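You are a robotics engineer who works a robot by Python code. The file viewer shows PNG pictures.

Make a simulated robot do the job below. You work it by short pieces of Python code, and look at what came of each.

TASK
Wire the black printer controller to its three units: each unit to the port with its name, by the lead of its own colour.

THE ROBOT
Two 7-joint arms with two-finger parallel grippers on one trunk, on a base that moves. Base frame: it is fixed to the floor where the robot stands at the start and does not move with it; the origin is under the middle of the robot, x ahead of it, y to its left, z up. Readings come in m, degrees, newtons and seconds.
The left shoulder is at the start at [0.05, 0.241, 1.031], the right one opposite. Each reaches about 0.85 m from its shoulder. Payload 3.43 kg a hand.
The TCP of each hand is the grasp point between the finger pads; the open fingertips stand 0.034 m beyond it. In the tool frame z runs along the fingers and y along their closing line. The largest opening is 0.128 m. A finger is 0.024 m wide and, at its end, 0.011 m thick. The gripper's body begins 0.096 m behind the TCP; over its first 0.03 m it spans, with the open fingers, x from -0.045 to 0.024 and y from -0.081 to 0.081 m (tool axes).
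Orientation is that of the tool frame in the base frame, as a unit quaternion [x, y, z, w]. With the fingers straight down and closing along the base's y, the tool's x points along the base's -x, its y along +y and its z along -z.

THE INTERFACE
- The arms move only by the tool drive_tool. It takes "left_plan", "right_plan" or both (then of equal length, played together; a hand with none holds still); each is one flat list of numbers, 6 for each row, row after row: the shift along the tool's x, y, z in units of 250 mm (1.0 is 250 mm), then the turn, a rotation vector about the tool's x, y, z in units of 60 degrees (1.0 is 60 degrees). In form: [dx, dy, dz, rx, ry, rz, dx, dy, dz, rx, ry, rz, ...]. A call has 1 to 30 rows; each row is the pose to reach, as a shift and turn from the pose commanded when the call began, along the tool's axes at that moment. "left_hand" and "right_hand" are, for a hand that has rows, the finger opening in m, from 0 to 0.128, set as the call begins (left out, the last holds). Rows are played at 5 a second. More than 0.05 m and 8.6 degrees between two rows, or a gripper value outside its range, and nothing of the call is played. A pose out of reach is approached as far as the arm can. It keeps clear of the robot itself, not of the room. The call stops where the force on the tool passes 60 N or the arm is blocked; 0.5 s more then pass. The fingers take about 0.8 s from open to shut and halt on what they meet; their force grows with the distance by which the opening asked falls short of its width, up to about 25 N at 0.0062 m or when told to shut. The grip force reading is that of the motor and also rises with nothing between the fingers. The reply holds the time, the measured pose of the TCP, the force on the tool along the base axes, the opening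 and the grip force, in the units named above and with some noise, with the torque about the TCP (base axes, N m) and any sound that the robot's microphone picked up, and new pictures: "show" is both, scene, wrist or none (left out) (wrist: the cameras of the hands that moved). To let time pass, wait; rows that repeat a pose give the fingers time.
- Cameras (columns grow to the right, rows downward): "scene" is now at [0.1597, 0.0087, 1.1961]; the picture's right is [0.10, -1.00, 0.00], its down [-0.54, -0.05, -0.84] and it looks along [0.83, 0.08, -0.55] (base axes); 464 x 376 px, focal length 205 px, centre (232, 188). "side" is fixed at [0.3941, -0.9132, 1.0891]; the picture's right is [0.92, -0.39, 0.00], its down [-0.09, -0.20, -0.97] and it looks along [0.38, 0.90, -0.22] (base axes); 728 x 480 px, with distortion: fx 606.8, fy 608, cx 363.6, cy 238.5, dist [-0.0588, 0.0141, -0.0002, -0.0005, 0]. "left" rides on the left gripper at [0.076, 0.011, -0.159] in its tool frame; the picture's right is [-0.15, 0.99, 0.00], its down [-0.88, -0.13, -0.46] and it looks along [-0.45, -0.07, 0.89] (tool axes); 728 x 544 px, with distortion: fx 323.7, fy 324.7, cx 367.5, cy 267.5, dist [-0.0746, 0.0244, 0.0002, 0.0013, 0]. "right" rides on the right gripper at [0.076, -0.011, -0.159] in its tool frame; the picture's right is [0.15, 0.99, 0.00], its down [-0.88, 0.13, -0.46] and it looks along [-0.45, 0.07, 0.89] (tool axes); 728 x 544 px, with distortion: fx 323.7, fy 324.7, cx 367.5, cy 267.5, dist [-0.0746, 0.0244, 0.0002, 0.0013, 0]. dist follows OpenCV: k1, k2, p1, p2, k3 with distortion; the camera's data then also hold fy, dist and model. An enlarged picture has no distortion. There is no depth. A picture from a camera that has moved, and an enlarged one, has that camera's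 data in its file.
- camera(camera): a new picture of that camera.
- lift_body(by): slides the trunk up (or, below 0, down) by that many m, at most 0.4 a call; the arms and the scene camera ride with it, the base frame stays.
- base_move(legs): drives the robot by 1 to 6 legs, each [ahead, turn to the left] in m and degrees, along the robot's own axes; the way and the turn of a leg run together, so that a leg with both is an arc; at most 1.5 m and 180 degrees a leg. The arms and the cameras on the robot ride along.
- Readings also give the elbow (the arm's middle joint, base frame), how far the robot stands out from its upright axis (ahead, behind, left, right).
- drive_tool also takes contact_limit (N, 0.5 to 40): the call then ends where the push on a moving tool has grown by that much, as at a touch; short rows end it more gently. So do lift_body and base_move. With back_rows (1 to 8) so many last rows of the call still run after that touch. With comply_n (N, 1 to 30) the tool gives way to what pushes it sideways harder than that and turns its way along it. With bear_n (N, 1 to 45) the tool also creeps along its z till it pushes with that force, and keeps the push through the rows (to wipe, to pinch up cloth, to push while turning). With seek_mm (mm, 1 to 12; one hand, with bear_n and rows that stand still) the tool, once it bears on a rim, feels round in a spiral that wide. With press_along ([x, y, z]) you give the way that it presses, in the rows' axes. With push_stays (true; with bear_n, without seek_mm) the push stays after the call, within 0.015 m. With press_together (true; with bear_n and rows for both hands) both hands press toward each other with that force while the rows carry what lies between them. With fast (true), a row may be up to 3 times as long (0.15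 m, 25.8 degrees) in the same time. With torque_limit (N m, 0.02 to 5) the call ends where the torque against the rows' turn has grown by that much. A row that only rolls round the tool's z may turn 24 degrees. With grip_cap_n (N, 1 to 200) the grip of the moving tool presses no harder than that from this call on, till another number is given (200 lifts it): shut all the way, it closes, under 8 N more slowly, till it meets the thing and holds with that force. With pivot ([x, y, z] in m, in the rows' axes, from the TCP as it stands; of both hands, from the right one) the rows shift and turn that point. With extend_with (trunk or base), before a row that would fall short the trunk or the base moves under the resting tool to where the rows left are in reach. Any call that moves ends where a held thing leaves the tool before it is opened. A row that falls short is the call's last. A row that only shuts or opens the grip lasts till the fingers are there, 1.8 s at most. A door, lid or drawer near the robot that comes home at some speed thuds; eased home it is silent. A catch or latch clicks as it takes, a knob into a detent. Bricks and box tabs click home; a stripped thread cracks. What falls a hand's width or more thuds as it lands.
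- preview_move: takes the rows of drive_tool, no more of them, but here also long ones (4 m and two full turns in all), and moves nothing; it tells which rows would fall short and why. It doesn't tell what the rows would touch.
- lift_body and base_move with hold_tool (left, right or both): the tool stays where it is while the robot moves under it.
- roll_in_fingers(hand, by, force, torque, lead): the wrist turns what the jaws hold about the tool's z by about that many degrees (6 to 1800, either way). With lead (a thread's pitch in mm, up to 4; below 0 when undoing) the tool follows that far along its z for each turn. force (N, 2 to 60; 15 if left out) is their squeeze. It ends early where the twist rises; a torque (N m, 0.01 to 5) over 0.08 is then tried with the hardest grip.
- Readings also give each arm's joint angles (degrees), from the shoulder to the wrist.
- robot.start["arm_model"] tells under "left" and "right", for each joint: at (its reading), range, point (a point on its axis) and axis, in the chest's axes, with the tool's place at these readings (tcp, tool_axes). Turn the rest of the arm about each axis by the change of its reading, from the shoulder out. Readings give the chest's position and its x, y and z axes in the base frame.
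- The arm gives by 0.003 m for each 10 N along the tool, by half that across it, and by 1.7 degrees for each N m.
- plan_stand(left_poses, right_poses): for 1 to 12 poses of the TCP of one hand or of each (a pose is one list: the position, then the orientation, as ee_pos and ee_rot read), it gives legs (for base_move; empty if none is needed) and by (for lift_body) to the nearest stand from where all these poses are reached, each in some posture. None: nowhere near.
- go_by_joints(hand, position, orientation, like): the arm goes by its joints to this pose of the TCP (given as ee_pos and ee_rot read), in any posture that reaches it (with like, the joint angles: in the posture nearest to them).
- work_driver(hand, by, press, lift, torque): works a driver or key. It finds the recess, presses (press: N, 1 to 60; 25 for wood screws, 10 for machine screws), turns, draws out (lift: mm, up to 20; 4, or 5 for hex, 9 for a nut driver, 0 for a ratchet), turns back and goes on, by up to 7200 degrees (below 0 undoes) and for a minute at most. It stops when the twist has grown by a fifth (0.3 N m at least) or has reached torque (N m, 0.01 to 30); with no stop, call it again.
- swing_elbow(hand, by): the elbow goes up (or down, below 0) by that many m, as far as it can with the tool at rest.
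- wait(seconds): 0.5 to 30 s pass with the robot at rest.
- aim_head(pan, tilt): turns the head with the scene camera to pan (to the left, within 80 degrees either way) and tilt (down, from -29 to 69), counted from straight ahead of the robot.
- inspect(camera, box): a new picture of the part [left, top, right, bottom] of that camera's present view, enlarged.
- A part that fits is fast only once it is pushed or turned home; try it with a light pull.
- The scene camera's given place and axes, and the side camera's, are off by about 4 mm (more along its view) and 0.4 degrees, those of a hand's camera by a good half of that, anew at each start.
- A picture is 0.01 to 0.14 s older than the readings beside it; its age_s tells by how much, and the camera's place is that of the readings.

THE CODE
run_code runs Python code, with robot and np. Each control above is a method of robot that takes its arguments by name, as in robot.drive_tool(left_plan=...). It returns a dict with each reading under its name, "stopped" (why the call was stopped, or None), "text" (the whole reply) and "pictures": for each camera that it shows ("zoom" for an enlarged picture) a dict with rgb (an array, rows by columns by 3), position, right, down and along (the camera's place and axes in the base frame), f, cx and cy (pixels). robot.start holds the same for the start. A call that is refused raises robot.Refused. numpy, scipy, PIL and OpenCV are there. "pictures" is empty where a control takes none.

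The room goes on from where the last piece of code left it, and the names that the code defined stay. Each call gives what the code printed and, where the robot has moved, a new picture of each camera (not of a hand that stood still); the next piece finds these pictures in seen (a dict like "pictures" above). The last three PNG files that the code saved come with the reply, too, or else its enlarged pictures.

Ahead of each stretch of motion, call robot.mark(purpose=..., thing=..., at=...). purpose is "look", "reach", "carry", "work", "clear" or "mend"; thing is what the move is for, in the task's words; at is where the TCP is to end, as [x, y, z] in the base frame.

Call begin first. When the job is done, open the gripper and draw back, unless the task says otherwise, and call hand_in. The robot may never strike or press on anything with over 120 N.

Request:
begin()

```text
The code runs in /workdir/runs/start0.
time: 0.0
left_ee_pos: [0.3885, 0.2076, 1.0485]
left_ee_rot: [-0.001, 1.0, 0.0, 0.001]
left_wrist_force: [0.7, -0.2, -0.2]
left_ft_torque: [-0.01, 0.0, 0.01]
left_width: 0.1279
left_finger_force: 0.1
left_joint angles: [118.5, 43.7, -79.1, 99.6, 117.9, -115.2, 64.4]
left_elbow: [0.2587, 0.4393, 1.1472]
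right_ee_pos: [0.4133, -0.1522, 1.0033]
right_ee_rot: [0.0, 1.0, 0.0, 0.0]
right_wrist_force: [0.3, 0.3, 0.3]
right_ft_torque: [0.01, -0.03, 0.02]
right_width: 0.1281
right_finger_force: 0.1
right_joint angles: [104.9, 34.0, -70.3, 98.5, -72.0, 115.2, -109.3]
right_elbow: [0.307, -0.4012, 1.1069]
trunk travel left (down, up): [-0.202, 0.199]
robot x, y, heading: [0.0013, 0.0006, -0.1]
stands out: [0.459, 0.28, 0.508, 0.467]
chest position: [0.0012, 0.0011, 1.0321]
chest axes: [[1.0, 0.0, 0.0], [0.0, 1.0, 0.0], [0.0, 0.0, 1.0]]
head pan, tilt: [5.5, 33.1]
at 0 s; pictures: scene, right, left, side
```

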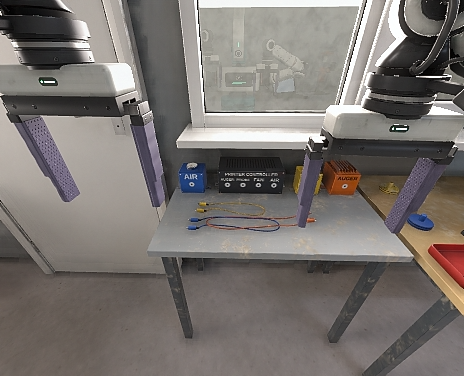

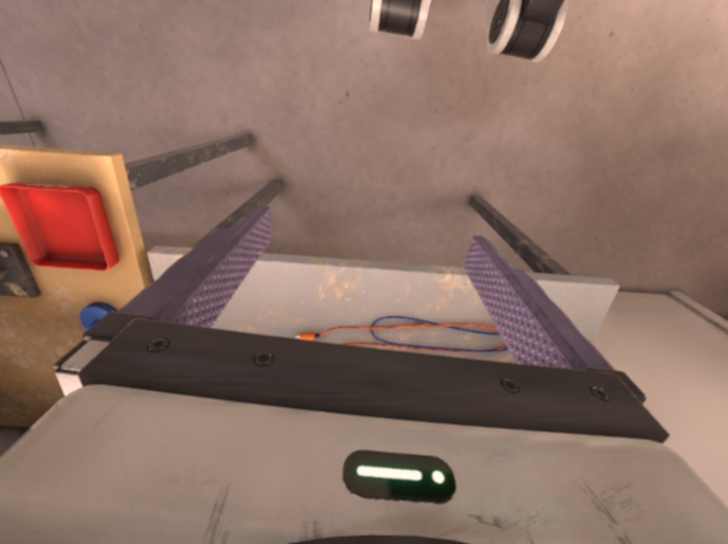

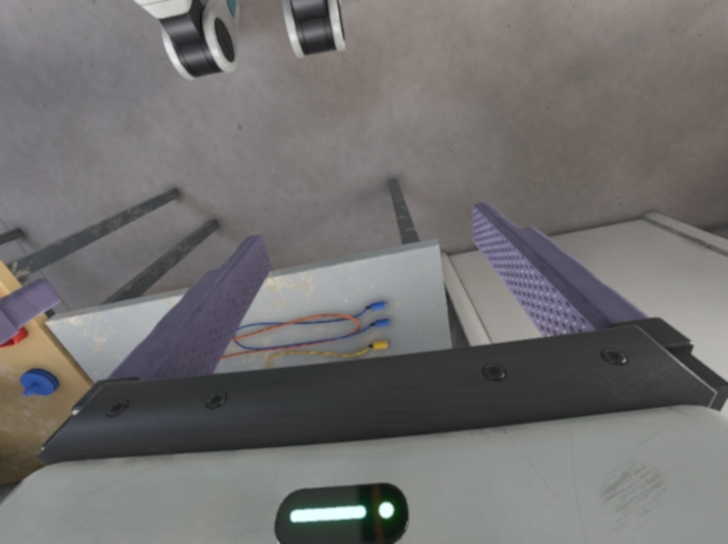

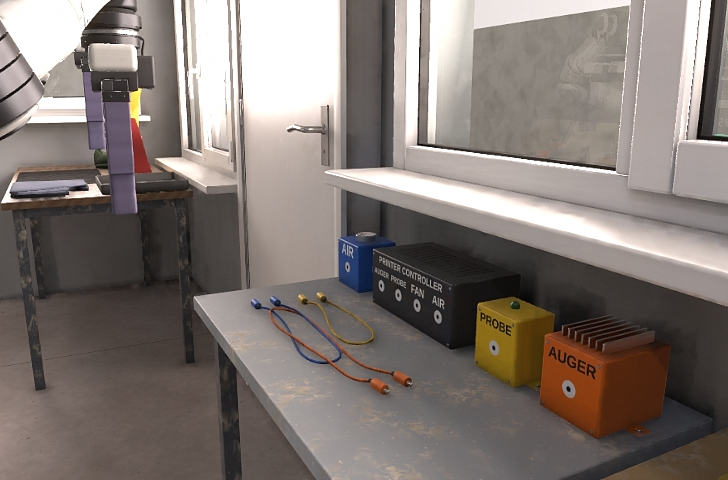

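```python
from PIL import Image
import cv2
def save(p,name):
    Image.fromarray(p['rgb'] if isinstance(p,dict) else p).save(name)
Z={}
def zoom(cam,box,name):
    r=robot.inspect(camera=cam,box=box)
    p=r['pictures']['zoom']; Z[name]=p; save(p,name+'.png')
    print(name,p['rgb'].shape,{k:v for k,v in p.items() if k!='rgb'})
    return p
zoom('scene',[170,140,370,260],'s1')
zoom('side',[230,270,430,410],'d1')
zoom('side',[320,210,700,450],'d2')
print(robot.start.keys())
print(robot.start['arm_model'])
for k,p in robot.start['pictures'].items(): print(k,{a:b for a,b in p.items() if a!='rgb'})
```

```text
s1 (376, 464, 3) {'position': array([0.1597, 0.0087, 1.1961]), 'right': array([ 0.096 , -0.9954,  0.    ]), 'down': array([-0.5431, -0.0524, -0.838 ]), 'along': array([ 0.8342,  0.0805, -0.5456]), 'f': 474.8, 'cx': 143.8, 'cy': 160.2, 'age_s': 0.094}
d1 (479, 728, 3) {'position': array([ 0.3941, -0.9132,  1.0891]), 'right': array([ 0.9188, -0.3947,  0.    ]), 'down': array([-0.0876, -0.204 , -0.975 ]), 'along': array([ 0.3848,  0.8959, -0.222 ]), 'f': 2061.1, 'cx': 478.9, 'cy': -106.9, 'age_s': 0.121}
d2 (479, 728, 3) {'position': array([ 0.3941, -0.9132,  1.0891]), 'right': array([ 0.9188, -0.3947,  0.    ]), 'down': array([-0.0876, -0.204 , -0.975 ]), 'along': array([ 0.3848,  0.8959, -0.222 ]), 'f': 1136.1, 'cx': 82.1, 'cy': 63.9, 'age_s': 0.121}
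dict_keys(['stopped', 'text', 'time', 'left_ee_pos', 'left_ee_rot', 'left_wrist_force', 'left_ft_torque', 'left_width', 'left_finger_force', 'left_joint angles', 'left_elbow', 'right_ee_pos', 'right_ee_rot', 'right_wrist_force', 'right_ft_torque', 'right_width', 'right_finger_force', 'right_joint angles', 'right_elbow', 'trunk travel left (down, up)', 'robot x, y, heading', 'stands out', 'chest position', 'chest axes', 'head pan, tilt', 'pictures', 'arm_model'])
{'left': {'at': [118.52, 43.68, -79.06, 99.64, 117.87, -115.17, 64.45], 'range': [[-66.0, 170.0], [-23.0, 147.0], [-147.0, 147.0], [2.0, 144.0], [-164.0, 164.0], [-115.0, 115.0], [-172.0, 172.0]], 'point': [[0.05, 0.1768, 0.0], [0.05, 0.2412, 0.0], [0.1091, 0.3054, 0.0321], [0.2571, 0.441, 0.1169], [0.3089, 0.374, 0.1662], [0.3888, 0.2075, 0.253], [0.3888, 0.2075, 0.198]], 'axis': [[0.0, -1.0, 0.0], [-0.4775, 0.0, 0.8786], [-0.6355, -0.6906, -0.3453], [0.584, -0.1373, -0.8001], [-0.3915, 0.8157, -0.4258], [-0.9016, -0.4326, 0.0004], [0.0001, 0.0007, 1.0]], 'slides': [False, False, False, False, False, False, False], 'tcp': [0.3888, 0.2074, 0.017], 'tool_axes': [[-1.0, -0.0014, 0.0001], [-0.0014, 1.0, -0.0007], [-0.0001, -0.0007, -1.0]]}, 'right': {'at': [104.89, 33.97, -70.25, 98.47, -72.05, 115.16, -109.26], 'range': [[-66.0, 170.0], [-23.0, 147.0], [-147.0, 147.0], [2.0, 144.0], [-164.0, 164.0], [-115.0, 115.0], [-172.0, 172.0]], 'point': [[0.05, -0.1767, 0.0], [0.05, -0.2411, 0.0], [0.1245, -0.2931, 0.0198], [0.3069, -0.3988, 0.0753], [0.3527, -0.3255, 0.1217], [0.4136, -0.1512, 0.2084], [0.4136, -0.1512, 0.1534]], 'axis': [[0.0, -1.0, 0.0], [0.2569, 0.0, -0.9664], [0.8015, -0.5588, 0.2131], [-0.4243, -0.2802, 0.8611], [0.2988, 0.8543, 0.4252], [-0.944, 0.33, 0.0002], [-0.0002, 0.0001, -1.0]], 'slides': [False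, False, False, False, False, False, False], 'tcp': [0.4136, -0.1512, -0.0276], 'tool_axes': [[-1.0, 0.0001, 0.0002], [0.0001, 1.0, 0.0001], [-0.0002, 0.0001, -1.0]]}}
scene {'position': array([0.1597, 0.0087, 1.1961]), 'right': array([ 0.096 , -0.9954,  0.    ]), 'down': array([-0.5431, -0.0524, -0.838 ]), 'along': array([ 0.8342,  0.0805, -0.5456]), 'f': 204.6, 'cx': 232.0, 'cy': 188.0, 'age_s': 0.094}
right {'position': array([ 0.3377, -0.162 ,  1.1636]), 'right': array([-1.471e-01,  9.891e-01, -6.000e-04]), 'down': array([0.8806, 0.1312, 0.4553]), 'along': array([ 0.4503,  0.0664, -0.8904]), 'f': 323.7, 'cx': 367.5, 'cy': 267.5, 'fy': 324.7, 'dist': array([-0.0746,  0.0244,  0.0002,  0.0013,  0.    ]), 'model': 'radial', 'age_s': 0.123}
left {'position': array([0.3135, 0.2184, 1.2079]), 'right': array([1.464e-01, 9.892e-01, 2.000e-04]), 'down': array([ 0.8807, -0.1305,  0.4553]), 'along': array([ 0.4504, -0.0665, -0.8903]), 'f': 323.7, 'cx': 367.5, 'cy': 267.5, 'fy': 324.7, 'dist': array([-0.0746,  0.0244,  0.0002,  0.0013,  0.    ]), 'model': 'radial', 'age_s': 0.091}
side {'position': array([ 0.3941, -0.9132,  1.0891]), 'right': array([ 0.9188, -0.3947,  0.    ]), 'down': array([-0.0876, -0.204 , -0.975 ]), 'along': array([ 0.3848,  0.8959, -0.222 ]), 'f': 606.8, 'cx': 363.6, 'cy': 238.5, 'fy': 608.0, 'dist': array([-0.0588,  0.0141, -0.0002, -0.0005,  0.    ]), 'model': 'radial', 'age_s': 0.121}
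at 0 s; pictures: s1.png, d1.png, d2.png
```

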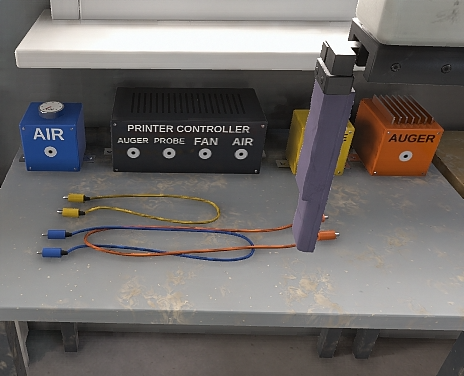

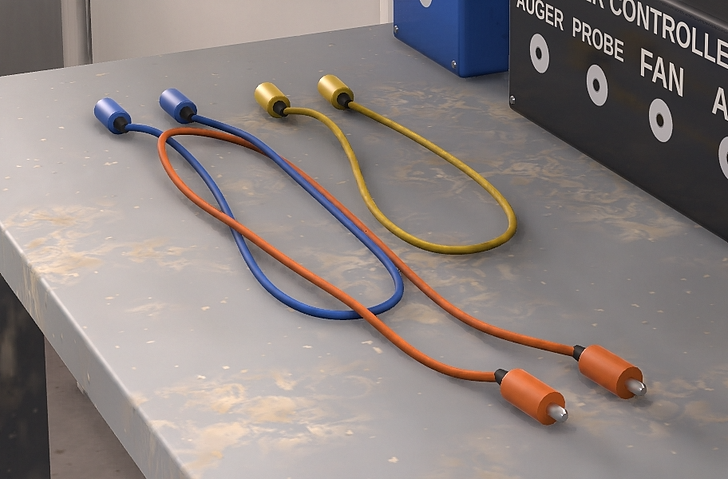

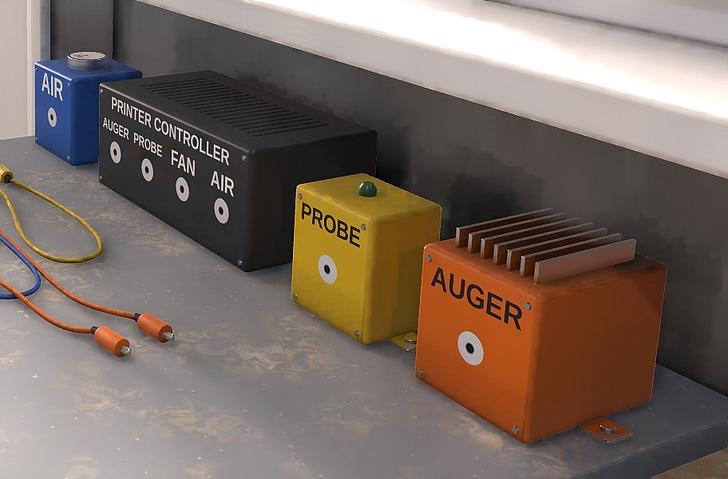

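```python
zoom('side',[240,285,361,365],'d3')
zoom('side',[335,340,456,420],'d4')
zoom('scene',[180,185,257,247],'s2')
```

```text
d3 (479, 728, 3) {'position': array([ 0.3941, -0.9132,  1.0891]), 'right': array([ 0.9188, -0.3947,  0.    ]), 'down': array([-0.0876, -0.204 , -0.975 ]), 'along': array([ 0.3848,  0.8959, -0.222 ]), 'f': 3612.8, 'cx': 741.3, 'cy': -276.5, 'age_s': 0.121}
d4 (479, 728, 3) {'position': array([ 0.3941, -0.9132,  1.0891]), 'right': array([ 0.9188, -0.3947,  0.    ]), 'down': array([-0.0876, -0.204 , -0.975 ]), 'along': array([ 0.3848,  0.8959, -0.222 ]), 'f': 3594.2, 'cx': 173.2, 'cy': -601.3, 'age_s': 0.121}
s2 (376, 464, 3) {'position': array([0.1597, 0.0087, 1.1961]), 'right': array([ 0.096 , -0.9954,  0.    ]), 'down': array([-0.5431, -0.0524, -0.838 ]), 'along': array([ 0.8342,  0.0805, -0.5456]), 'f': 1233.2, 'cx': 313.4, 'cy': 19.3, 'age_s': 0.094}
at 0 s; pictures: d3.png, d4.png, s2.png
```

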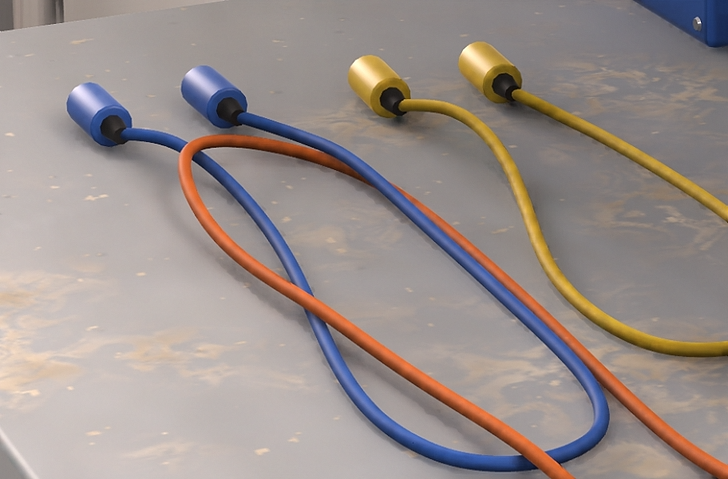

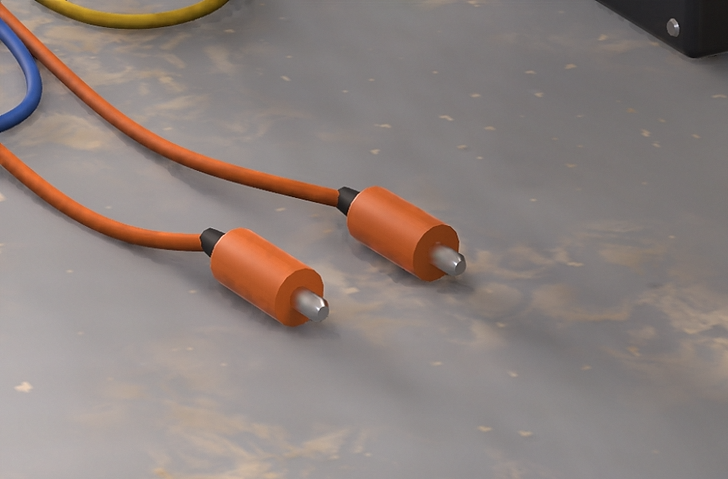

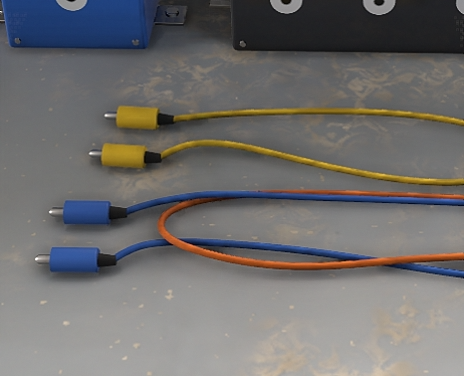

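```python
zoom('side',[335,240,466,340],'d5')
zoom('scene',[175,150,252,212],'s3')
zoom('scene',[235,150,312,212],'s4')
```

```text
d5 (479, 728, 3) {'position': array([ 0.3941, -0.9132,  1.0891]), 'right': array([ 0.9188, -0.3947,  0.    ]), 'down': array([-0.0876, -0.204 , -0.975 ]), 'along': array([ 0.3848,  0.8959, -0.222 ]), 'f': 2901.6, 'cx': 186.7, 'cy': -7.3, 'age_s': 0.121}
s3 (376, 464, 3) {'position': array([0.1597, 0.0087, 1.1961]), 'right': array([ 0.096 , -0.9954,  0.    ]), 'down': array([-0.5431, -0.0524, -0.838 ]), 'along': array([ 0.8342,  0.0805, -0.5456]), 'f': 1233.2, 'cx': 343.5, 'cy': 230.2, 'age_s': 0.094}
s4 (376, 464, 3) {'position': array([0.1597, 0.0087, 1.1961]), 'right': array([ 0.096 , -0.9954,  0.    ]), 'down': array([-0.5431, -0.0524, -0.838 ]), 'along': array([ 0.8342,  0.0805, -0.5456]), 'f': 1233.2, 'cx': -18.1, 'cy': 230.2, 'age_s': 0.094}
at 0 s; pictures: d5.png, s3.png, s4.png
```

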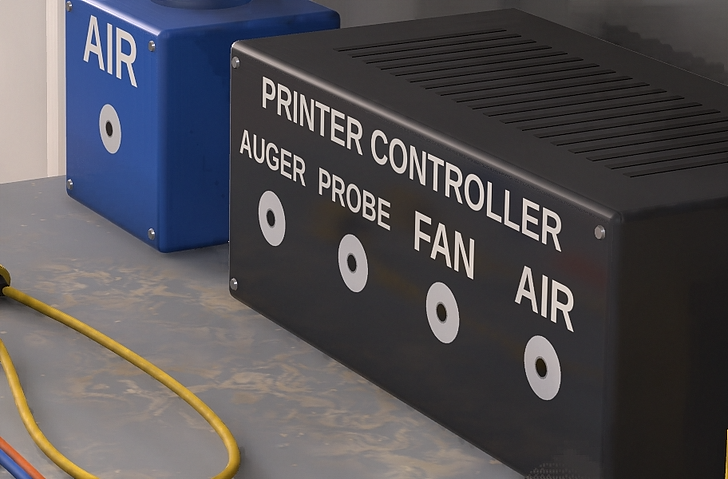

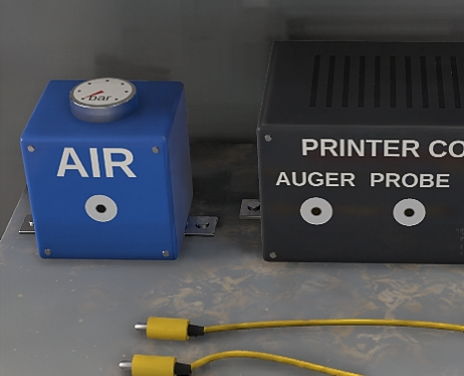

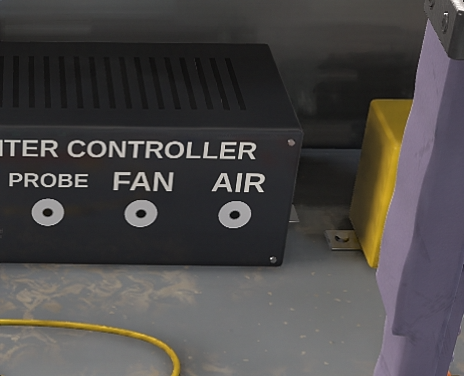

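```python
zoom('left',[220,270,410,400],'l1')
zoom('right',[280,260,520,400],'r1')
zoom('scene',[285,160,375,235],'s5')
```

```text
l1 (543, 728, 3) {'position': array([0.3135, 0.2184, 1.2079]), 'right': array([1.464e-01, 9.892e-01, 2.000e-04]), 'down': array([ 0.8807, -0.1305,  0.4553]), 'along': array([ 0.4504, -0.0665, -0.8903]), 'f': 1210.4, 'cx': 567.4, 'cy': 13.0, 'age_s': 0.091}
r1 (543, 728, 3) {'position': array([ 0.3377, -0.162 ,  1.1636]), 'right': array([-1.471e-01,  9.891e-01, -6.000e-04]), 'down': array([0.8806, 0.1312, 0.4553]), 'along': array([ 0.4503,  0.0664, -0.8904]), 'f': 960.2, 'cx': 264.4, 'cy': 81.6, 'age_s': 0.123}
s5 (376, 464, 3) {'position': array([0.1597, 0.0087, 1.1961]), 'right': array([ 0.096 , -0.9954,  0.    ]), 'down': array([-0.5431, -0.0524, -0.838 ]), 'along': array([ 0.8342,  0.0805, -0.5456]), 'f': 1026.0, 'cx': -259.3, 'cy': 140.4, 'age_s': 0.094}
at 0 s; pictures: l1.png, r1.png, s5.png
```

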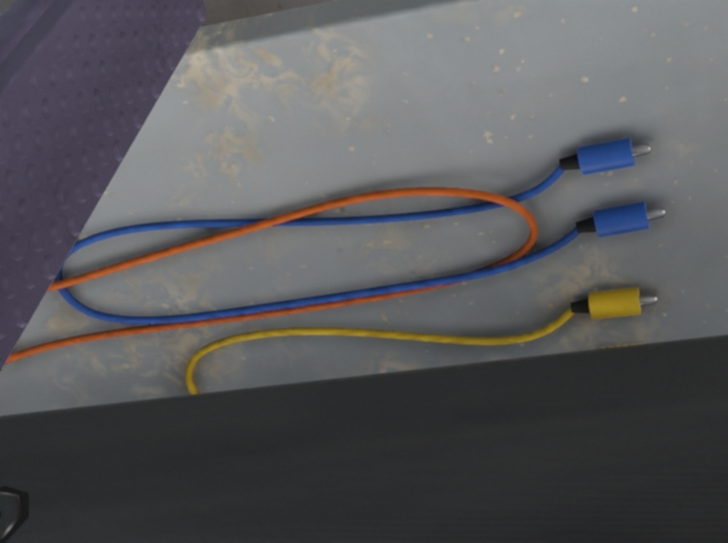

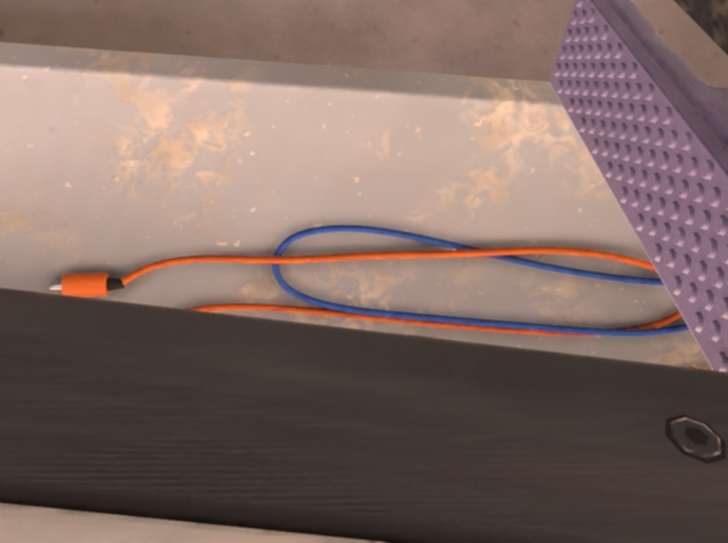

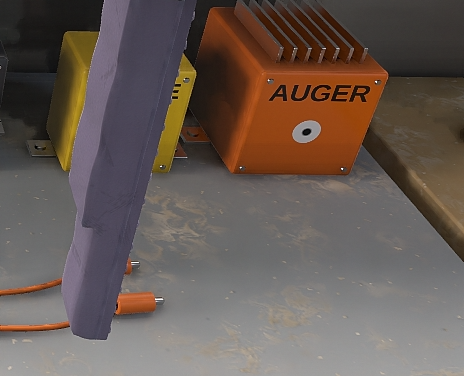

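```python
np.set_printoptions(precision=4,suppress=True,linewidth=160)
from scipy.spatial.transform import Rotation as Rot
def ray(p,u,v):
    fy=p.get('fy',p['f'])
    if 'dist' in p and p['dist'] is not None:
        K=np.array([[p['f'],0,p['cx']],[0,fy,p['cy']],[0,0,1]])
        x,y=cv2.undistortPoints(np.array([[[u,v]]],float),K,np.array(p['dist'],float))[0,0]
    else:
        x,y=(u-p['cx'])/p['f'],(v-p['cy'])/fy
    d=x*np.array(p['right'])+y*np.array(p['down'])+np.array(p['along'])
    return np.array(p['position']),d/np.linalg.norm(d)
def tri(*obs):
    A=np.zeros((3,3));b=np.zeros(3);rs=[]
    for p,u,v in obs:
        if isinstance(p,str): p=Z[p]
        o,d=ray(p,u,v);M=np.eye(3)-np.outer(d,d);A+=M;b+=M@o;rs.append((o,M))
    X=np.linalg.solve(A,b)
    return X,[round(1000*np.linalg.norm(M@(X-o)),1) for o,M in rs]
def onplane(p,u,v,ax,val):
    if isinstance(p,str): p=Z[p]
    o,d=ray(p,u,v);return o+d*(val-o[ax])/d[ax]
def proj(p,X):
    if isinstance(p,str): p=Z[p]
    q=np.array(X)-p['position'];x,y,z=q@p['right'],q@p['down'],q@p['along']
    x/=z;y/=z
    if 'dist' in p and p['dist'] is not None:
        k1,k2,p1,p2,k3=p['dist'];r2=x*x+y*y;s=1+k1*r2+k2*r2*r2+k3*r2**3
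        x,y=x*s+2*p1*x*y+p2*(r2+2*x*x),y*s+p1*(r2+2*y*y)+2*p2*x*y
    return np.array([p['cx']+p['f']*x,p['cy']+p.get('fy',p['f'])*y])
print('AIR unit',tri(('s3',101,208),('d5',109.5,128.5)))
print('c AUGER',tri(('s3',316,211),('d5',271.5,218)))
print('c PROBE',tri(('s3',409,212),('d5',352.5,263)))
print('c FAN',tri(('s4',141,213.5),('d5',442,312.5)))
print('c AIR',tri(('s4',235,214.5),('d5',541.5,367.5)))
print('AUGER unit',tri(('s5',307,131.5),('d2',470,348)))
print('ctrl screw bl',tri(('s3',272,255),('d5',233,284)))
print('ctrl screw tl',tri(('s3',268,138),('d5',235,62)))
print('ctrl screw tr',tri(('s4',291,142),('d5',600,232)))
print('ctrl screw br',tri(('s4',273,260),('d4',673,27)))
print('blue1 neck',tri(('s2',115,260),('d3',124,133),('l1',561,164)))
print('blue2 neck',tri(('s2',127,212),('d3',239,117),('l1',577,228)))
print('yel1 neck',tri(('s2',161,157),('d3',403,106),('l1',572,307)))
print('yel2 neck',tri(('s2',174,119),('d3',514,93)))
print('or1 tip',tri(('s5',163,301),('d4',322,312),('r1',49,288)))
print('or2 tip',tri(('s5',139,265),('d4',459,267)))
```

```text
AIR unit (array([0.8544, 0.2424, 0.7464]), [np.float64(2.5), np.float64(2.5)])
c AUGER (array([0.8658, 0.0957, 0.7456]), [np.float64(2.7), np.float64(2.7)])
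c PROBE (array([0.8706, 0.0325, 0.7453]), [np.float64(2.9), np.float64(2.9)])
c FAN (array([ 0.8752, -0.0311,  0.7451]), [np.float64(2.9), np.float64(2.9)])
c AIR (array([ 0.8799, -0.0947,  0.745 ]), [np.float64(3.1), np.float64(3.1)])
AUGER unit (array([ 0.9018, -0.3822,  0.744 ]), [np.float64(3.6), np.float64(3.6)])
ctrl screw bl (array([0.8631, 0.1268, 0.7088]), [np.float64(2.9), np.float64(2.9)])
ctrl screw tl (array([0.863 , 0.1265, 0.8027]), [np.float64(2.2), np.float64(2.2)])
ctrl screw tr (array([ 0.8825, -0.1248,  0.8017]), [np.float64(2.7), np.float64(2.7)])
ctrl screw br (array([ 0.8823, -0.1252,  0.7077]), [np.float64(3.1), np.float64(3.1)])
blue1 neck (array([0.6464, 0.166 , 0.7095]), [np.float64(1.7), np.float64(3.0), np.float64(1.4)])
blue2 neck (array([0.6852, 0.1682, 0.7096]), [np.float64(1.9), np.float64(4.0), np.float64(2.0)])
yel1 neck (array([0.7368, 0.1584, 0.7093]), [np.float64(2.0), np.float64(3.4), np.float64(1.5)])
yel2 neck (array([0.7744, 0.1578, 0.7086]), [np.float64(3.0), np.float64(3.0)])
or1 tip (array([ 0.7249, -0.2348,  0.7069]), [np.float64(3.3), np.float64(3.7), np.float64(0.6)])
or2 tip (array([ 0.7638, -0.2266,  0.7064]), [np.float64(3.3), np.float64(3.3)])
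at 0 s; pictures: none, as the robot has not moved
```

```python
zoom('side',[310,145,431,225],'d6')
zoom('scene',[165,108,242,170],'s6')
zoom('side',[20,20,330,225],'d7')
```

```text
d6 (479, 728, 3) {'position': array([ 0.3941, -0.9132,  1.0891]), 'right': array([ 0.9188, -0.3947,  0.    ]), 'down': array([-0.0876, -0.204 , -0.975 ]), 'along': array([ 0.3848,  0.8959, -0.222 ]), 'f': 3631.5, 'cx': 322.3, 'cy': 559.5, 'age_s': 0.121}
s6 (376, 464, 3) {'position': array([0.1597, 0.0087, 1.1961]), 'right': array([ 0.096 , -0.9954,  0.    ]), 'down': array([-0.5431, -0.0524, -0.838 ]), 'along': array([ 0.8342,  0.0805, -0.5456]), 'f': 1233.2, 'cx': 403.7, 'cy': 483.3, 'age_s': 0.094}
d7 (479, 728, 3) {'position': array([ 0.3941, -0.9132,  1.0891]), 'right': array([ 0.9188, -0.3947,  0.    ]), 'down': array([-0.0876, -0.204 , -0.975 ]), 'along': array([ 0.3848,  0.8959, -0.222 ]), 'f': 1384.6, 'cx': 803.7, 'cy': 509.6, 'age_s': 0.121}
at 0 s; pictures: d6.png, s6.png, d7.png
```

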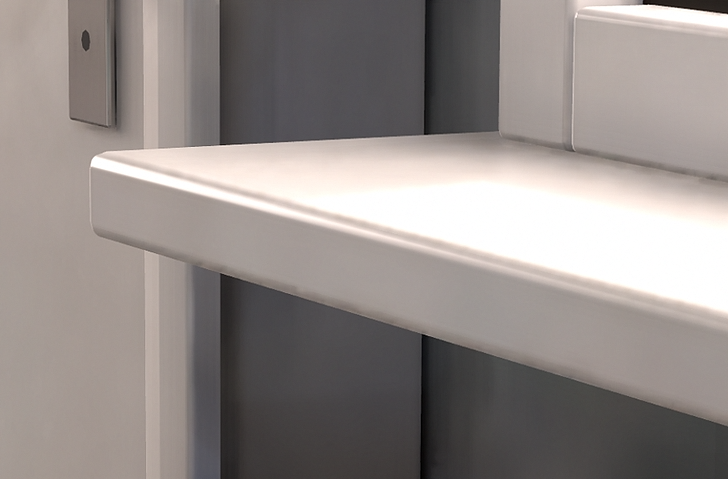

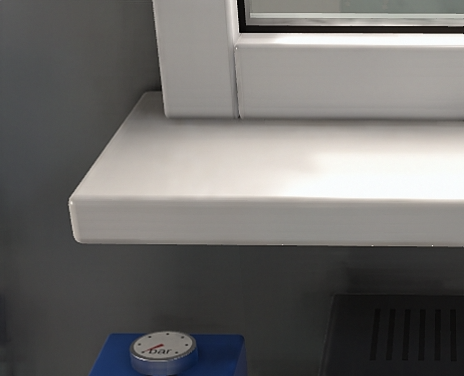

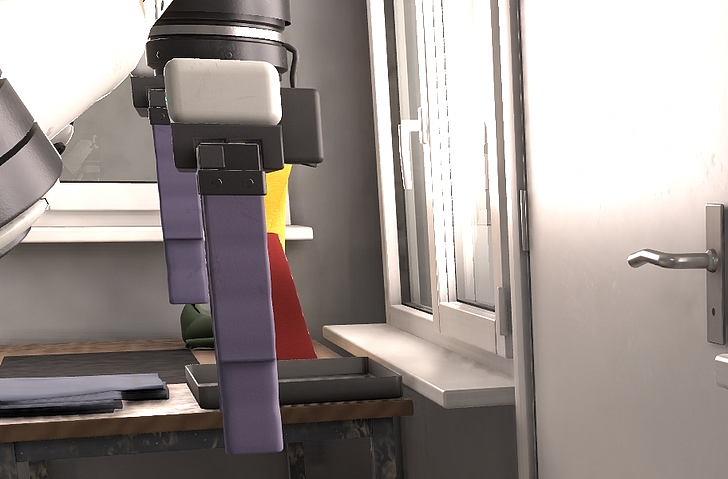

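```python
S0=robot.start['pictures']
print('sill top corner',tri(('s6',69,197),('d6',91,155)))
print('sill bot corner',tri(('s6',75,243),('d6',93,235)))
print('table FL',tri((S0['scene'],148,251),(S0['side'],193,297),(S0['left'],439,244),(S0['right'],619,285)))
print('table FR',tri((S0['scene'],414,257),(S0['right'],147,252)))
print('leg FL',onplane(S0['scene'],189,337,2,0),'leg FR',onplane(S0['scene'],332,342,2,0))
print('wood leg',onplane(S0['right'],252,138,2,0),'wood corner',onplane(S0['right'],113,153,2,0.72))
print('wheels',onplane(S0['left'],316,54,2,0.05),onplane(S0['left'],195,77,2,0.05),onplane(S0['right'],397,37,2,0.05),onplane(S0['right'],520,60,2,0.05))
for n,(u,v) in dict(tip=(651,149),front=(633,152),back=(579,161),neck=(561,164),sideA=(604,143),sideB=(608,170)).items():
    print(n,onplane('l1',u,v,2,0.7095))
for n,(u,v) in dict(tip=(35,259),front=(50,259),back=(98,260),neck=(115,260),sideA=(75,247),sideB=(75,272)).items():
    print(n,onplane('s2',u,v,2,0.7095))
print(robot.start['text'])
```

```text
sill top corner (array([0.8133, 0.2627, 0.9491]), [np.float64(1.3), np.float64(1.3)])
sill bot corner (array([0.8139, 0.2636, 0.9212]), [np.float64(1.3), np.float64(1.3)])
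table FL (array([0.542 , 0.3035, 0.701 ]), [np.float64(5.3), np.float64(4.4), np.float64(4.0), np.float64(0.6)])
table FR (array([ 0.5954, -0.4808,  0.705 ]), [np.float64(1.9), np.float64(1.9)])
leg FL [0.5928 0.269  0.    ] leg FR [ 0.64   -0.4442  0.    ]
wood leg [ 0.4946 -0.5385  0.    ] wood corner [ 0.4407 -0.497   0.72  ]
wheels [0.1478 0.0823 0.05  ] [ 0.1449 -0.3139  0.05  ] [ 0.1464 -0.1051  0.05  ] [0.1445 0.27   0.05  ]
tip [0.6458 0.2108 0.7095]
front [0.6462 0.2018 0.7095]
back [0.6476 0.1748 0.7095]
neck [0.6481 0.1658 0.7095]
sideA [0.6389 0.1884 0.7095]
sideB [0.655  0.1883 0.7095]
tip [0.6453 0.2113 0.7095]
front [0.6461 0.203  0.7095]
back [0.6479 0.1762 0.7095]
neck [0.6488 0.1668 0.7095]
sideA [0.6567 0.1916 0.7095]
sideB [0.6375 0.1866 0.7095]
time: 0.0
left_ee_pos: [0.3885, 0.2076, 1.0485]
left_ee_rot: [-0.001, 1.0, 0.0, 0.001]
left_wrist_force: [0.7, -0.2, -0.2]
left_ft_torque: [-0.01, 0.0, 0.01]
left_width: 0.1279
left_finger_force: 0.1
left_joint angles: [118.5, 43.7, -79.1, 99.6, 117.9, -115.2, 64.4]
left_elbow: [0.2587, 0.4393, 1.1472]
right_ee_pos: [0.4133, -0.1522, 1.0033]
right_ee_rot: [0.0, 1.0, 0.0, 0.0]
right_wrist_force: [0.3, 0.3, 0.3]
right_ft_torque: [0.01, -0.03, 0.02]
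right_width: 0.1281
right_finger_force: 0.1
right_joint angles: [104.9, 34.0, -70.3, 98.5, -72.0, 115.2, -109.3]
right_elbow: [0.307, -0.4012, 1.1069]
trunk travel left (down, up): [-0.202, 0.199]
robot x, y, heading: [0.0013, 0.0006, -0.1]
stands out: [0.459, 0.28, 0.508, 0.467]
chest position: [0.0012, 0.0011, 1.0321]
chest axes: [[1.0, 0.0, 0.0], [0.0, 1.0, 0.0], [0.0, 0.0, 1.0]]
head pan, tilt: [5.5, 33.1]
at 0 s; pictures: none, as the robot has not moved
```

```python
from scipy.optimize import least_squares
AM=robot.start['arm_model']
def fk(h,q):
    m=AM[h];R=np.eye(3);t=np.zeros(3);pts=[];axs=[]
    for i in range(7):
        p=np.array(m['point'][i]);a=np.array(m['axis'][i]);a=a/np.linalg.norm(a)
        pts.append(R@p+t);axs.append(R@a)
        Ri=Rot.from_rotvec(a*np.radians(q[i]-m['at'][i])).as_matrix()
        t=t+R@(p-Ri@p);R=R@Ri
    return R@np.array(m['tcp'])+t,R@np.array(m['tool_axes']).T,np.array(pts),np.array(axs)
def ori(yaw,tilt):
    y=np.radians(yaw);th=np.radians(tilt);p=np.array([np.cos(y),np.sin(y),0]);up=np.array([0,0,1.])
    z=p*np.sin(th)-up*np.cos(th);x=-p*np.cos(th)-up*np.sin(th)
    return np.column_stack([x,np.cross(z,x),z])
def ik(h,P,R,q0,it=120):
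    rg=np.array(AM[h]['range']);q=np.array(q0,float);mid=rg.mean(1);hw=(rg[:,1]-rg[:,0])/2
    for k in range(it):
        p,Rq,pts,axs=fk(h,q)
        e=np.r_[P-p,0.3*Rot.from_matrix(R@Rq.T).as_rotvec()]
        J=np.vstack([np.cross(axs,p-pts).T,0.3*axs.T])
        Ji=J.T@np.linalg.inv(J@J.T+1e-4*np.eye(6))
        g=-((q-mid)/hw)**5*0.15*(k<it-10)
        dq=Ji@e+(np.eye(7)-Ji@J)@g
        dq*=min(1,0.2/np.abs(dq).max())
        q=np.clip(q+np.degrees(dq),rg[:,0],rg[:,1])
    return q,np.linalg.norm(e),np.minimum(q-rg[:,0],rg[:,1]-q).min()
TILT=33
plugs=dict(y2=([0.773,0.181,0.7095],94),y1=([0.736,0.181,0.7095],94),b2=([0.684,0.191,0.7095],94),b1=([0.646,0.189,0.7095],94),o1=([0.723,-0.212,0.7095],-86),o2=([0.762,-0.204,0.7095],-86))
socks=dict(uAIR=[0.8544,0.2424,0.7455],cAUG=[0.8658,0.0957,0.7455],cPRO=[0.8706,0.0325,0.7455],cAIR=[0.8799,-0.0947,0.7455],uPRO=[0.891,-0.242,0.7455],uAUG=[0.9018,-0.3822,0.7455])
poses={}
for k,(c,y) in plugs.items():
    R=ori(y,TILT);poses[k]=(np.array(c)-0.033*R[:,2],R)
for k,c in socks.items():
    R=ori(4.3,TILT);poses[k]=(np.array(c)-[0.0135,0,0]-0.033*R[:,2],R)
for chest in ([0.25,0,1.03],[0.28,0,1.12]):
    print(chest)
    for k,(P,R) in poses.items():
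        s=k
        for h in('left','right'):
            q,e,mg=ik(h,P-chest,R,AM[h]['at'])
            s+=f' | {h} e={e*1000:.0f} mg={mg:.0f} {np.round(q).astype(int)}'
        print(s)
def pl(k): return list(poses[k][0])+list(Rot.from_matrix(poses[k][1]).as_quat())
print(robot.plan_stand(left_poses=[pl(k) for k in('y1','cPRO','o2','cAUG','b1','uAIR')],right_poses=[pl(k) for k in('y2','uPRO','o1','uAUG','b2','cAIR')])['text'])
```

```text
[0.25, 0, 1.03]
y2 | left e=0 mg=13 [  90    8 -109   66   82 -102  152] | right e=272 mg=0 [  73   -4  -78   53  -89   65 -172]
y1 | left e=0 mg=12 [  93   11 -113   78   87 -100  160] | right e=222 mg=0 [  74    1  -83   66  -90   61 -172]
b2 | left e=0 mg=2 [  97   15 -116   93   90  -98  170] | right e=157 mg=0 [  77    4  -91   79  -90   55 -172]
b1 | left e=24 mg=0 [ 102   14 -122  101   95  -93  172] | right e=108 mg=0 [  82    5  -98   88  -91   48 -172]
o1 | left e=0 mg=21 [ 70  -2 -79  70  77 -62 -19] | right e=0 mg=20 [  98   17 -118   90  -95   95  -22]
o2 | left e=0 mg=18 [ 71  -5 -77  59  81 -62 -28] | right e=0 mg=20 [  95   13 -116   79  -96   95  -29]
uAIR | left e=0 mg=38 [ 74  50 -81 106  50 -74  64] | right e=177 mg=0 [  84  -23  -97   29 -120   70 -112]
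cAUG | left e=0 mg=35 [ 81  26 -89  96  49 -80  78] | right e=0 mg=17 [  92   -6 -104   70 -116   68 -100]
cPRO | left e=0 mg=35 [ 82  15 -91  87  50 -80  80] | right e=0 mg=29 [  93    6 -105   81 -118   67 -100]
cAIR | left e=0 mg=13 [ 81 -10 -89  60  49 -80  78] | right e=0 mg=43 [  92   27 -103   94 -121   65 -107]
uPRO | left e=315 mg=0 [ 81 -23 -85  17  47 -74  69] | right e=0 mg=45 [  88   49  -98   97 -119   59 -127]
uAUG | left e=527 mg=0 [  83  -23 -100   13   59  -77   79] | right e=0 mg=19 [  85   61  -94   87 -106   52 -153]
[0.28, 0, 1.12]
y2 | left e=0 mg=12 [  73   10  -99   67   65 -103  155] | right e=277 mg=0 [  66   -3  -86   54  -90   55 -172]
y1 | left e=0 mg=9 [  74   13 -102   78   68 -104  163] | right e=223 mg=0 [  68    1  -94   67  -90   49 -172]
b2 | left e=0 mg=0 [  73   18 -102   92   68 -106  172] | right e=146 mg=0 [  75    2 -106   78  -91   40 -172]
b1 | left e=14 mg=0 [  62   21  -91  100   59 -115  172] | right e=77 mg=0 [  84    0 -118   87  -91   29 -172]
o1 | left e=0 mg=21 [ 58  -2 -80  69  67 -57 -20] | right e=0 mg=22 [  85   17 -118   90 -106   93  -16]
o2 | left e=0 mg=19 [ 60  -4 -78  60  72 -56 -29] | right e=0 mg=23 [  83   13 -116   79 -106   92  -23]
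uAIR | left e=0 mg=37 [ 57  50 -77 107  37 -69  67] | right e=175 mg=0 [  72  -23 -100   31 -131   66 -105]
cAUG | left e=0 mg=36 [ 64  26 -85  97  34 -79  79] | right e=0 mg=17 [  82   -6 -109   71 -127   66  -92]
cPRO | left e=0 mg=35 [ 66  15 -87  89  34 -80  82] | right e=0 mg=28 [  83    5 -109   82 -130   65  -91]
cAIR | left e=0 mg=14 [ 67  -9 -86  62  34 -79  80] | right e=0 mg=29 [  81   27 -106   96 -135   62  -99]
uPRO | left e=299 mg=0 [ 69 -23 -86  21  35 -70  75] | right e=0 mg=31 [  75   50  -98   99 -133   53 -119]
uAUG | left e=515 mg=0 [ 71 -23 -99  18  45 -75  84] | right e=0 mg=27 [  76   62  -98   89 -116   41 -145]
legs: [[0.375, 0.0]]
by: 0.0
at 0 s; pictures: scene, side
```

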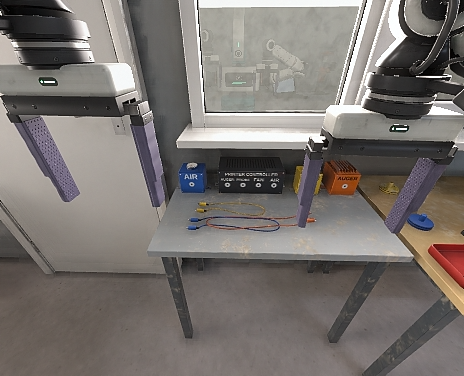

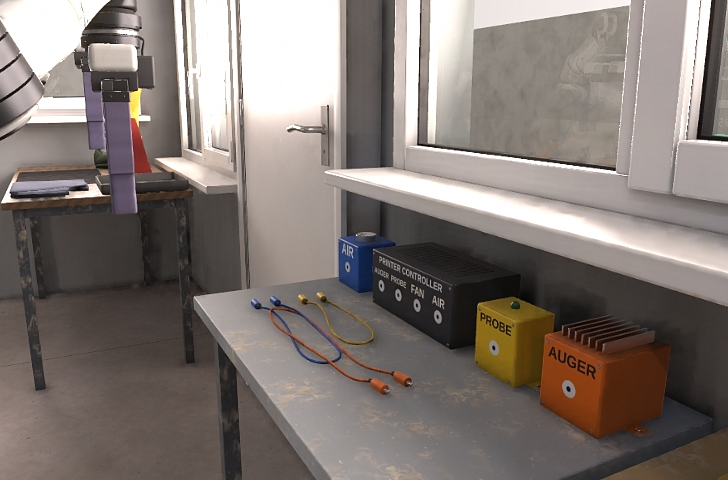

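```python
import time
def ev(st,assign,verbose=False):
    x,y,hd,z=st;Rc=Rot.from_euler('z',hd,degrees=True).as_matrix();c=np.array([x,y,z]);out={}
    for h,ks in assign.items():
        for k in ks:
            P,R=poses[k];q,e,mg=ik(h,Rc.T@(P-c),Rc.T@R,AM[h]['at'],it=50)
            out[k]=mg if e<0.002 else -e*1000
            if verbose: print(h,k,round(e*1000),round(mg),np.round(q).astype(int))
    return out
asg=dict(left=['y2','b1','uPRO','uAIR','o2'],right=['o1','uAUG'])
t=time.time()
for st in [(0.28,-0.04,-15,1.03),(0.28,-0.06,-25,1.03),(0.28,-0.12,0,1.03),(0.28,-0.15,4,1.03),(0.28,-0.12,-10,1.03),(0.25,-0.12,-10,1.03),(0.25,-0.15,0,1.03),(0.22,-0.12,-20,1.03),(0.22,-0.08,-20,1.03),(0.25,-0.15,-5,1.03),(0.28,-0.15,0,1.08)]:
    print(st,{k:round(v) for k,v in ev(st,asg).items()})
print(time.time()-t)
print(tri((S0['left'],316,54),(S0['right'],520,60)),tri((S0['left'],195,77),(S0['right'],397,37)))
```

```text
(0.28, -0.04, -15, 1.03) {'y2': 5, 'b1': -88, 'uPRO': 15, 'uAIR': 18, 'o2': 49, 'o1': 16, 'uAUG': 23}
(0.28, -0.06, -25, 1.03) {'y2': 3, 'b1': -92, 'uPRO': 29, 'uAIR': 13, 'o2': 36, 'o1': 0, 'uAUG': 18}
(0.28, -0.12, 0, 1.03) {'y2': 14, 'b1': 1, 'uPRO': 9, 'uAIR': 35, 'o2': 43, 'o1': 18, 'uAUG': 43}
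(0.28, -0.15, 4, 1.03) {'y2': 15, 'b1': 7, 'uPRO': 9, 'uAIR': 41, 'o2': 42, 'o1': 17, 'uAUG': 38}
(0.28, -0.12, -10, 1.03) {'y2': 12, 'b1': -14, 'uPRO': 24, 'uAIR': 27, 'o2': 45, 'o1': 8, 'uAUG': 40}
(0.25, -0.12, -10, 1.03) {'y2': 13, 'b1': 1, 'uPRO': 22, 'uAIR': 33, 'o2': 52, 'o1': 6, 'uAUG': 35}
(0.25, -0.15, 0, 1.03) {'y2': 15, 'b1': 10, 'uPRO': 13, 'uAIR': 44, 'o2': 45, 'o1': 14, 'uAUG': 44}
(0.22, -0.12, -20, 1.03) {'y2': 12, 'b1': 4, 'uPRO': 34, 'uAIR': 33, 'o2': 48, 'o1': -141, 'uAUG': 18}
(0.22, -0.08, -20, 1.03) {'y2': 12, 'b1': -13, 'uPRO': 28, 'uAIR': 30, 'o2': 52, 'o1': -61, 'uAUG': 12}
(0.25, -0.15, -5, 1.03) {'y2': 14, 'b1': 8, 'uPRO': 21, 'uAIR': 40, 'o2': 53, 'o1': 8, 'uAUG': 42}
(0.28, -0.15, 0, 1.08) {'y2': 15, 'b1': 7, 'uPRO': 15, 'uAIR': 40, 'o2': 47, 'o1': 15, 'uAUG': 36}
0.9168453216552734
(array([0.2048, 0.1262, 0.4207]), [np.float64(3.9), np.float64(3.9)]) (array([ 0.2102, -0.1262,  0.4567]), [np.float64(6.0), np.float64(6.0)])
at 0 s; pictures: none, as the robot has not moved
```

```python
TILT=30
for k,(c,y) in plugs.items():
    R=ori(y,TILT);poses[k]=(np.array(c)-0.033*R[:,2],R)
for k,c in socks.items():
    R=ori(4.3,TILT);poses[k]=(np.array(c)-[0.0135,0,0]-0.033*R[:,2],R)
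res=[]
for x in(0.2,0.22,0.24,0.26):
  for y in(-0.09,-0.12,-0.15):
    for hd in(0,-4,-8):
      for z in (1.03,):
        o=ev((x,y,hd,z),asg);res.append((min(o.values()),(x,y,hd,z),{k:round(v) for k,v in o.items()}))
for r in sorted(res,key=lambda r:-r[0])[:16]: print(r)
def legs_end(legs):
    x=y=h=0
    for s,a in legs:
        a=np.radians(a)
        for i in range(100): x+=s/100*np.cos(h+a/200);y+=s/100*np.sin(h+a/200);h+=a/100
    return np.array([x,y,np.degrees(h)])
for tg in [(0.22,-0.12,-4),(0.23,-0.13,-4),(0.24,-0.15,-4)]:
    s=least_squares(lambda v:(legs_end([[v[0],v[1]],[v[0],tg[2]-v[1]]])-tg)[:2],[0.14,-50]).x;print(tg,s)
```

```text
(np.float64(10.835128734904062), (0.24, -0.15, -4, 1.03), {'y2': 16, 'b1': 11, 'uPRO': 17, 'uAIR': 46, 'o2': 48, 'o1': 11, 'uAUG': 38})
(np.float64(10.38202859918897), (0.26, -0.15, 0, 1.03), {'y2': 16, 'b1': 10, 'uPRO': 13, 'uAIR': 44, 'o2': 44, 'o1': 17, 'uAUG': 43})
(np.float64(10.295341951093631), (0.24, -0.15, 0, 1.03), {'y2': 17, 'b1': 12, 'uPRO': 10, 'uAIR': 49, 'o2': 42, 'o1': 16, 'uAUG': 40})
(np.float64(8.961584047046244), (0.26, -0.15, -4, 1.03), {'y2': 15, 'b1': 9, 'uPRO': 19, 'uAIR': 41, 'o2': 50, 'o1': 12, 'uAUG': 41})
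(np.float64(8.924063373981259), (0.22, -0.15, -4, 1.03), {'y2': 17, 'b1': 12, 'uPRO': 15, 'uAIR': 51, 'o2': 46, 'o1': 9, 'uAUG': 34})
(np.float64(8.51324165025133), (0.22, -0.12, -8, 1.03), {'y2': 16, 'b1': 9, 'uPRO': 15, 'uAIR': 44, 'o2': 48, 'o1': 9, 'uAUG': 27})
(np.float64(7.053375949870201), (0.24, -0.12, -4, 1.03), {'y2': 16, 'b1': 7, 'uPRO': 10, 'uAIR': 43, 'o2': 43, 'o1': 16, 'uAUG': 33})
(np.float64(6.966976208168671), (0.22, -0.12, -4, 1.03), {'y2': 16, 'b1': 10, 'uPRO': 7, 'uAIR': 48, 'o2': 41, 'o1': 15, 'uAUG': 30})
(np.float64(6.882290046632946), (0.26, -0.15, -8, 1.03), {'y2': 14, 'b1': 8, 'uPRO': 25, 'uAIR': 37, 'o2': 50, 'o1': 7, 'uAUG': 38})
(np.float64(6.826553841966511), (0.22, -0.15, 0, 1.03), {'y2': 17, 'b1': 13, 'uPRO': 7, 'uAIR': 53, 'o2': 40, 'o1': 15, 'uAUG': 37})
(np.float64(6.197906097993094), (0.2, -0.15, -4, 1.03), {'y2': 17, 'b1': 13, 'uPRO': 11, 'uAIR': 54, 'o2': 44, 'o1': 6, 'uAUG': 30})
(np.float64(5.800660428252542), (0.26, -0.12, 0, 1.03), {'y2': 16, 'b1': 6, 'uPRO': 6, 'uAIR': 42, 'o2': 39, 'o1': 19, 'uAUG': 38})
(np.float64(5.624060728960874), (0.2, -0.12, -8, 1.03), {'y2': 16, 'b1': 11, 'uPRO': 12, 'uAIR': 49, 'o2': 46, 'o1': 6, 'uAUG': 22})
(np.float64(5.56272087232324), (0.24, -0.12, -8, 1.03), {'y2': 15, 'b1': 6, 'uPRO': 18, 'uAIR': 40, 'o2': 50, 'o1': 11, 'uAUG': 31})
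(np.float64(5.026479283720217), (0.24, -0.15, -8, 1.03), {'y2': 15, 'b1': 10, 'uPRO': 24, 'uAIR': 42, 'o2': 52, 'o1': 5, 'uAUG': 35})
(np.float64(4.358923805295888), (0.22, -0.09, -8, 1.03), {'y2': 15, 'b1': 4, 'uPRO': 7, 'uAIR': 42, 'o2': 43, 'o1': 14, 'uAUG': 22})
(0.22, -0.12, -4) [  0.1299 -55.2154]
(0.23, -0.13, -4) [  0.1373 -56.9461]
(0.24, -0.15, -4) [  0.1482 -62.0046]
at 0 s; pictures: none, as the robot has not moved
```

```python
robot.mark(purpose="reach",thing="yellow lead",at=[0.64,0.04,1.05])
r=robot.base_move(legs=[[0.149,-59.5],[0.149,56.5]])
print(r['text']);last=r
```

```text
time: 5.8
left_ee_pos: [0.6468, 0.0283, 1.0482]
left_ee_rot: [0.036, 0.999, -0.001, 0.0]
left_wrist_force: [-0.2, 1.0, 0.2]
left_ft_torque: [0.02, 0.01, -0.01]
left_width: 0.1279
left_finger_force: 0.0
left_joint angles: [118.4, 43.7, -78.9, 99.7, 117.9, -115.2, 64.6]
left_elbow: [0.5316, 0.2707, 1.1476]
right_ee_pos: [0.6447, -0.3301, 1.002]
right_ee_rot: [0.037, 0.999, 0.0, 0.0]
right_wrist_force: [-0.3, 0.0, 0.6]
right_ft_torque: [-0.03, 0.0, 0.01]
right_width: 0.1281
right_finger_force: 0.0
right_joint angles: [104.8, 34.1, -70.2, 98.6, -72.1, 115.2, -109.3]
right_elbow: [0.5181, -0.572, 1.1073]
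trunk travel left (down, up): [-0.202, 0.199]
robot x, y, heading: [0.2449, -0.1512, -4.6]
stands out: [0.458, 0.28, 0.508, 0.468]
chest position: [0.2441, -0.1486, 1.0309]
chest axes: [[0.9972, -0.0745, 0.0], [0.0745, 0.9972, -0.0002], [0.0, 0.0002, 1.0]]
head pan, tilt: [5.5, 33.1]
at 6 s; pictures: scene, right, left, side
```

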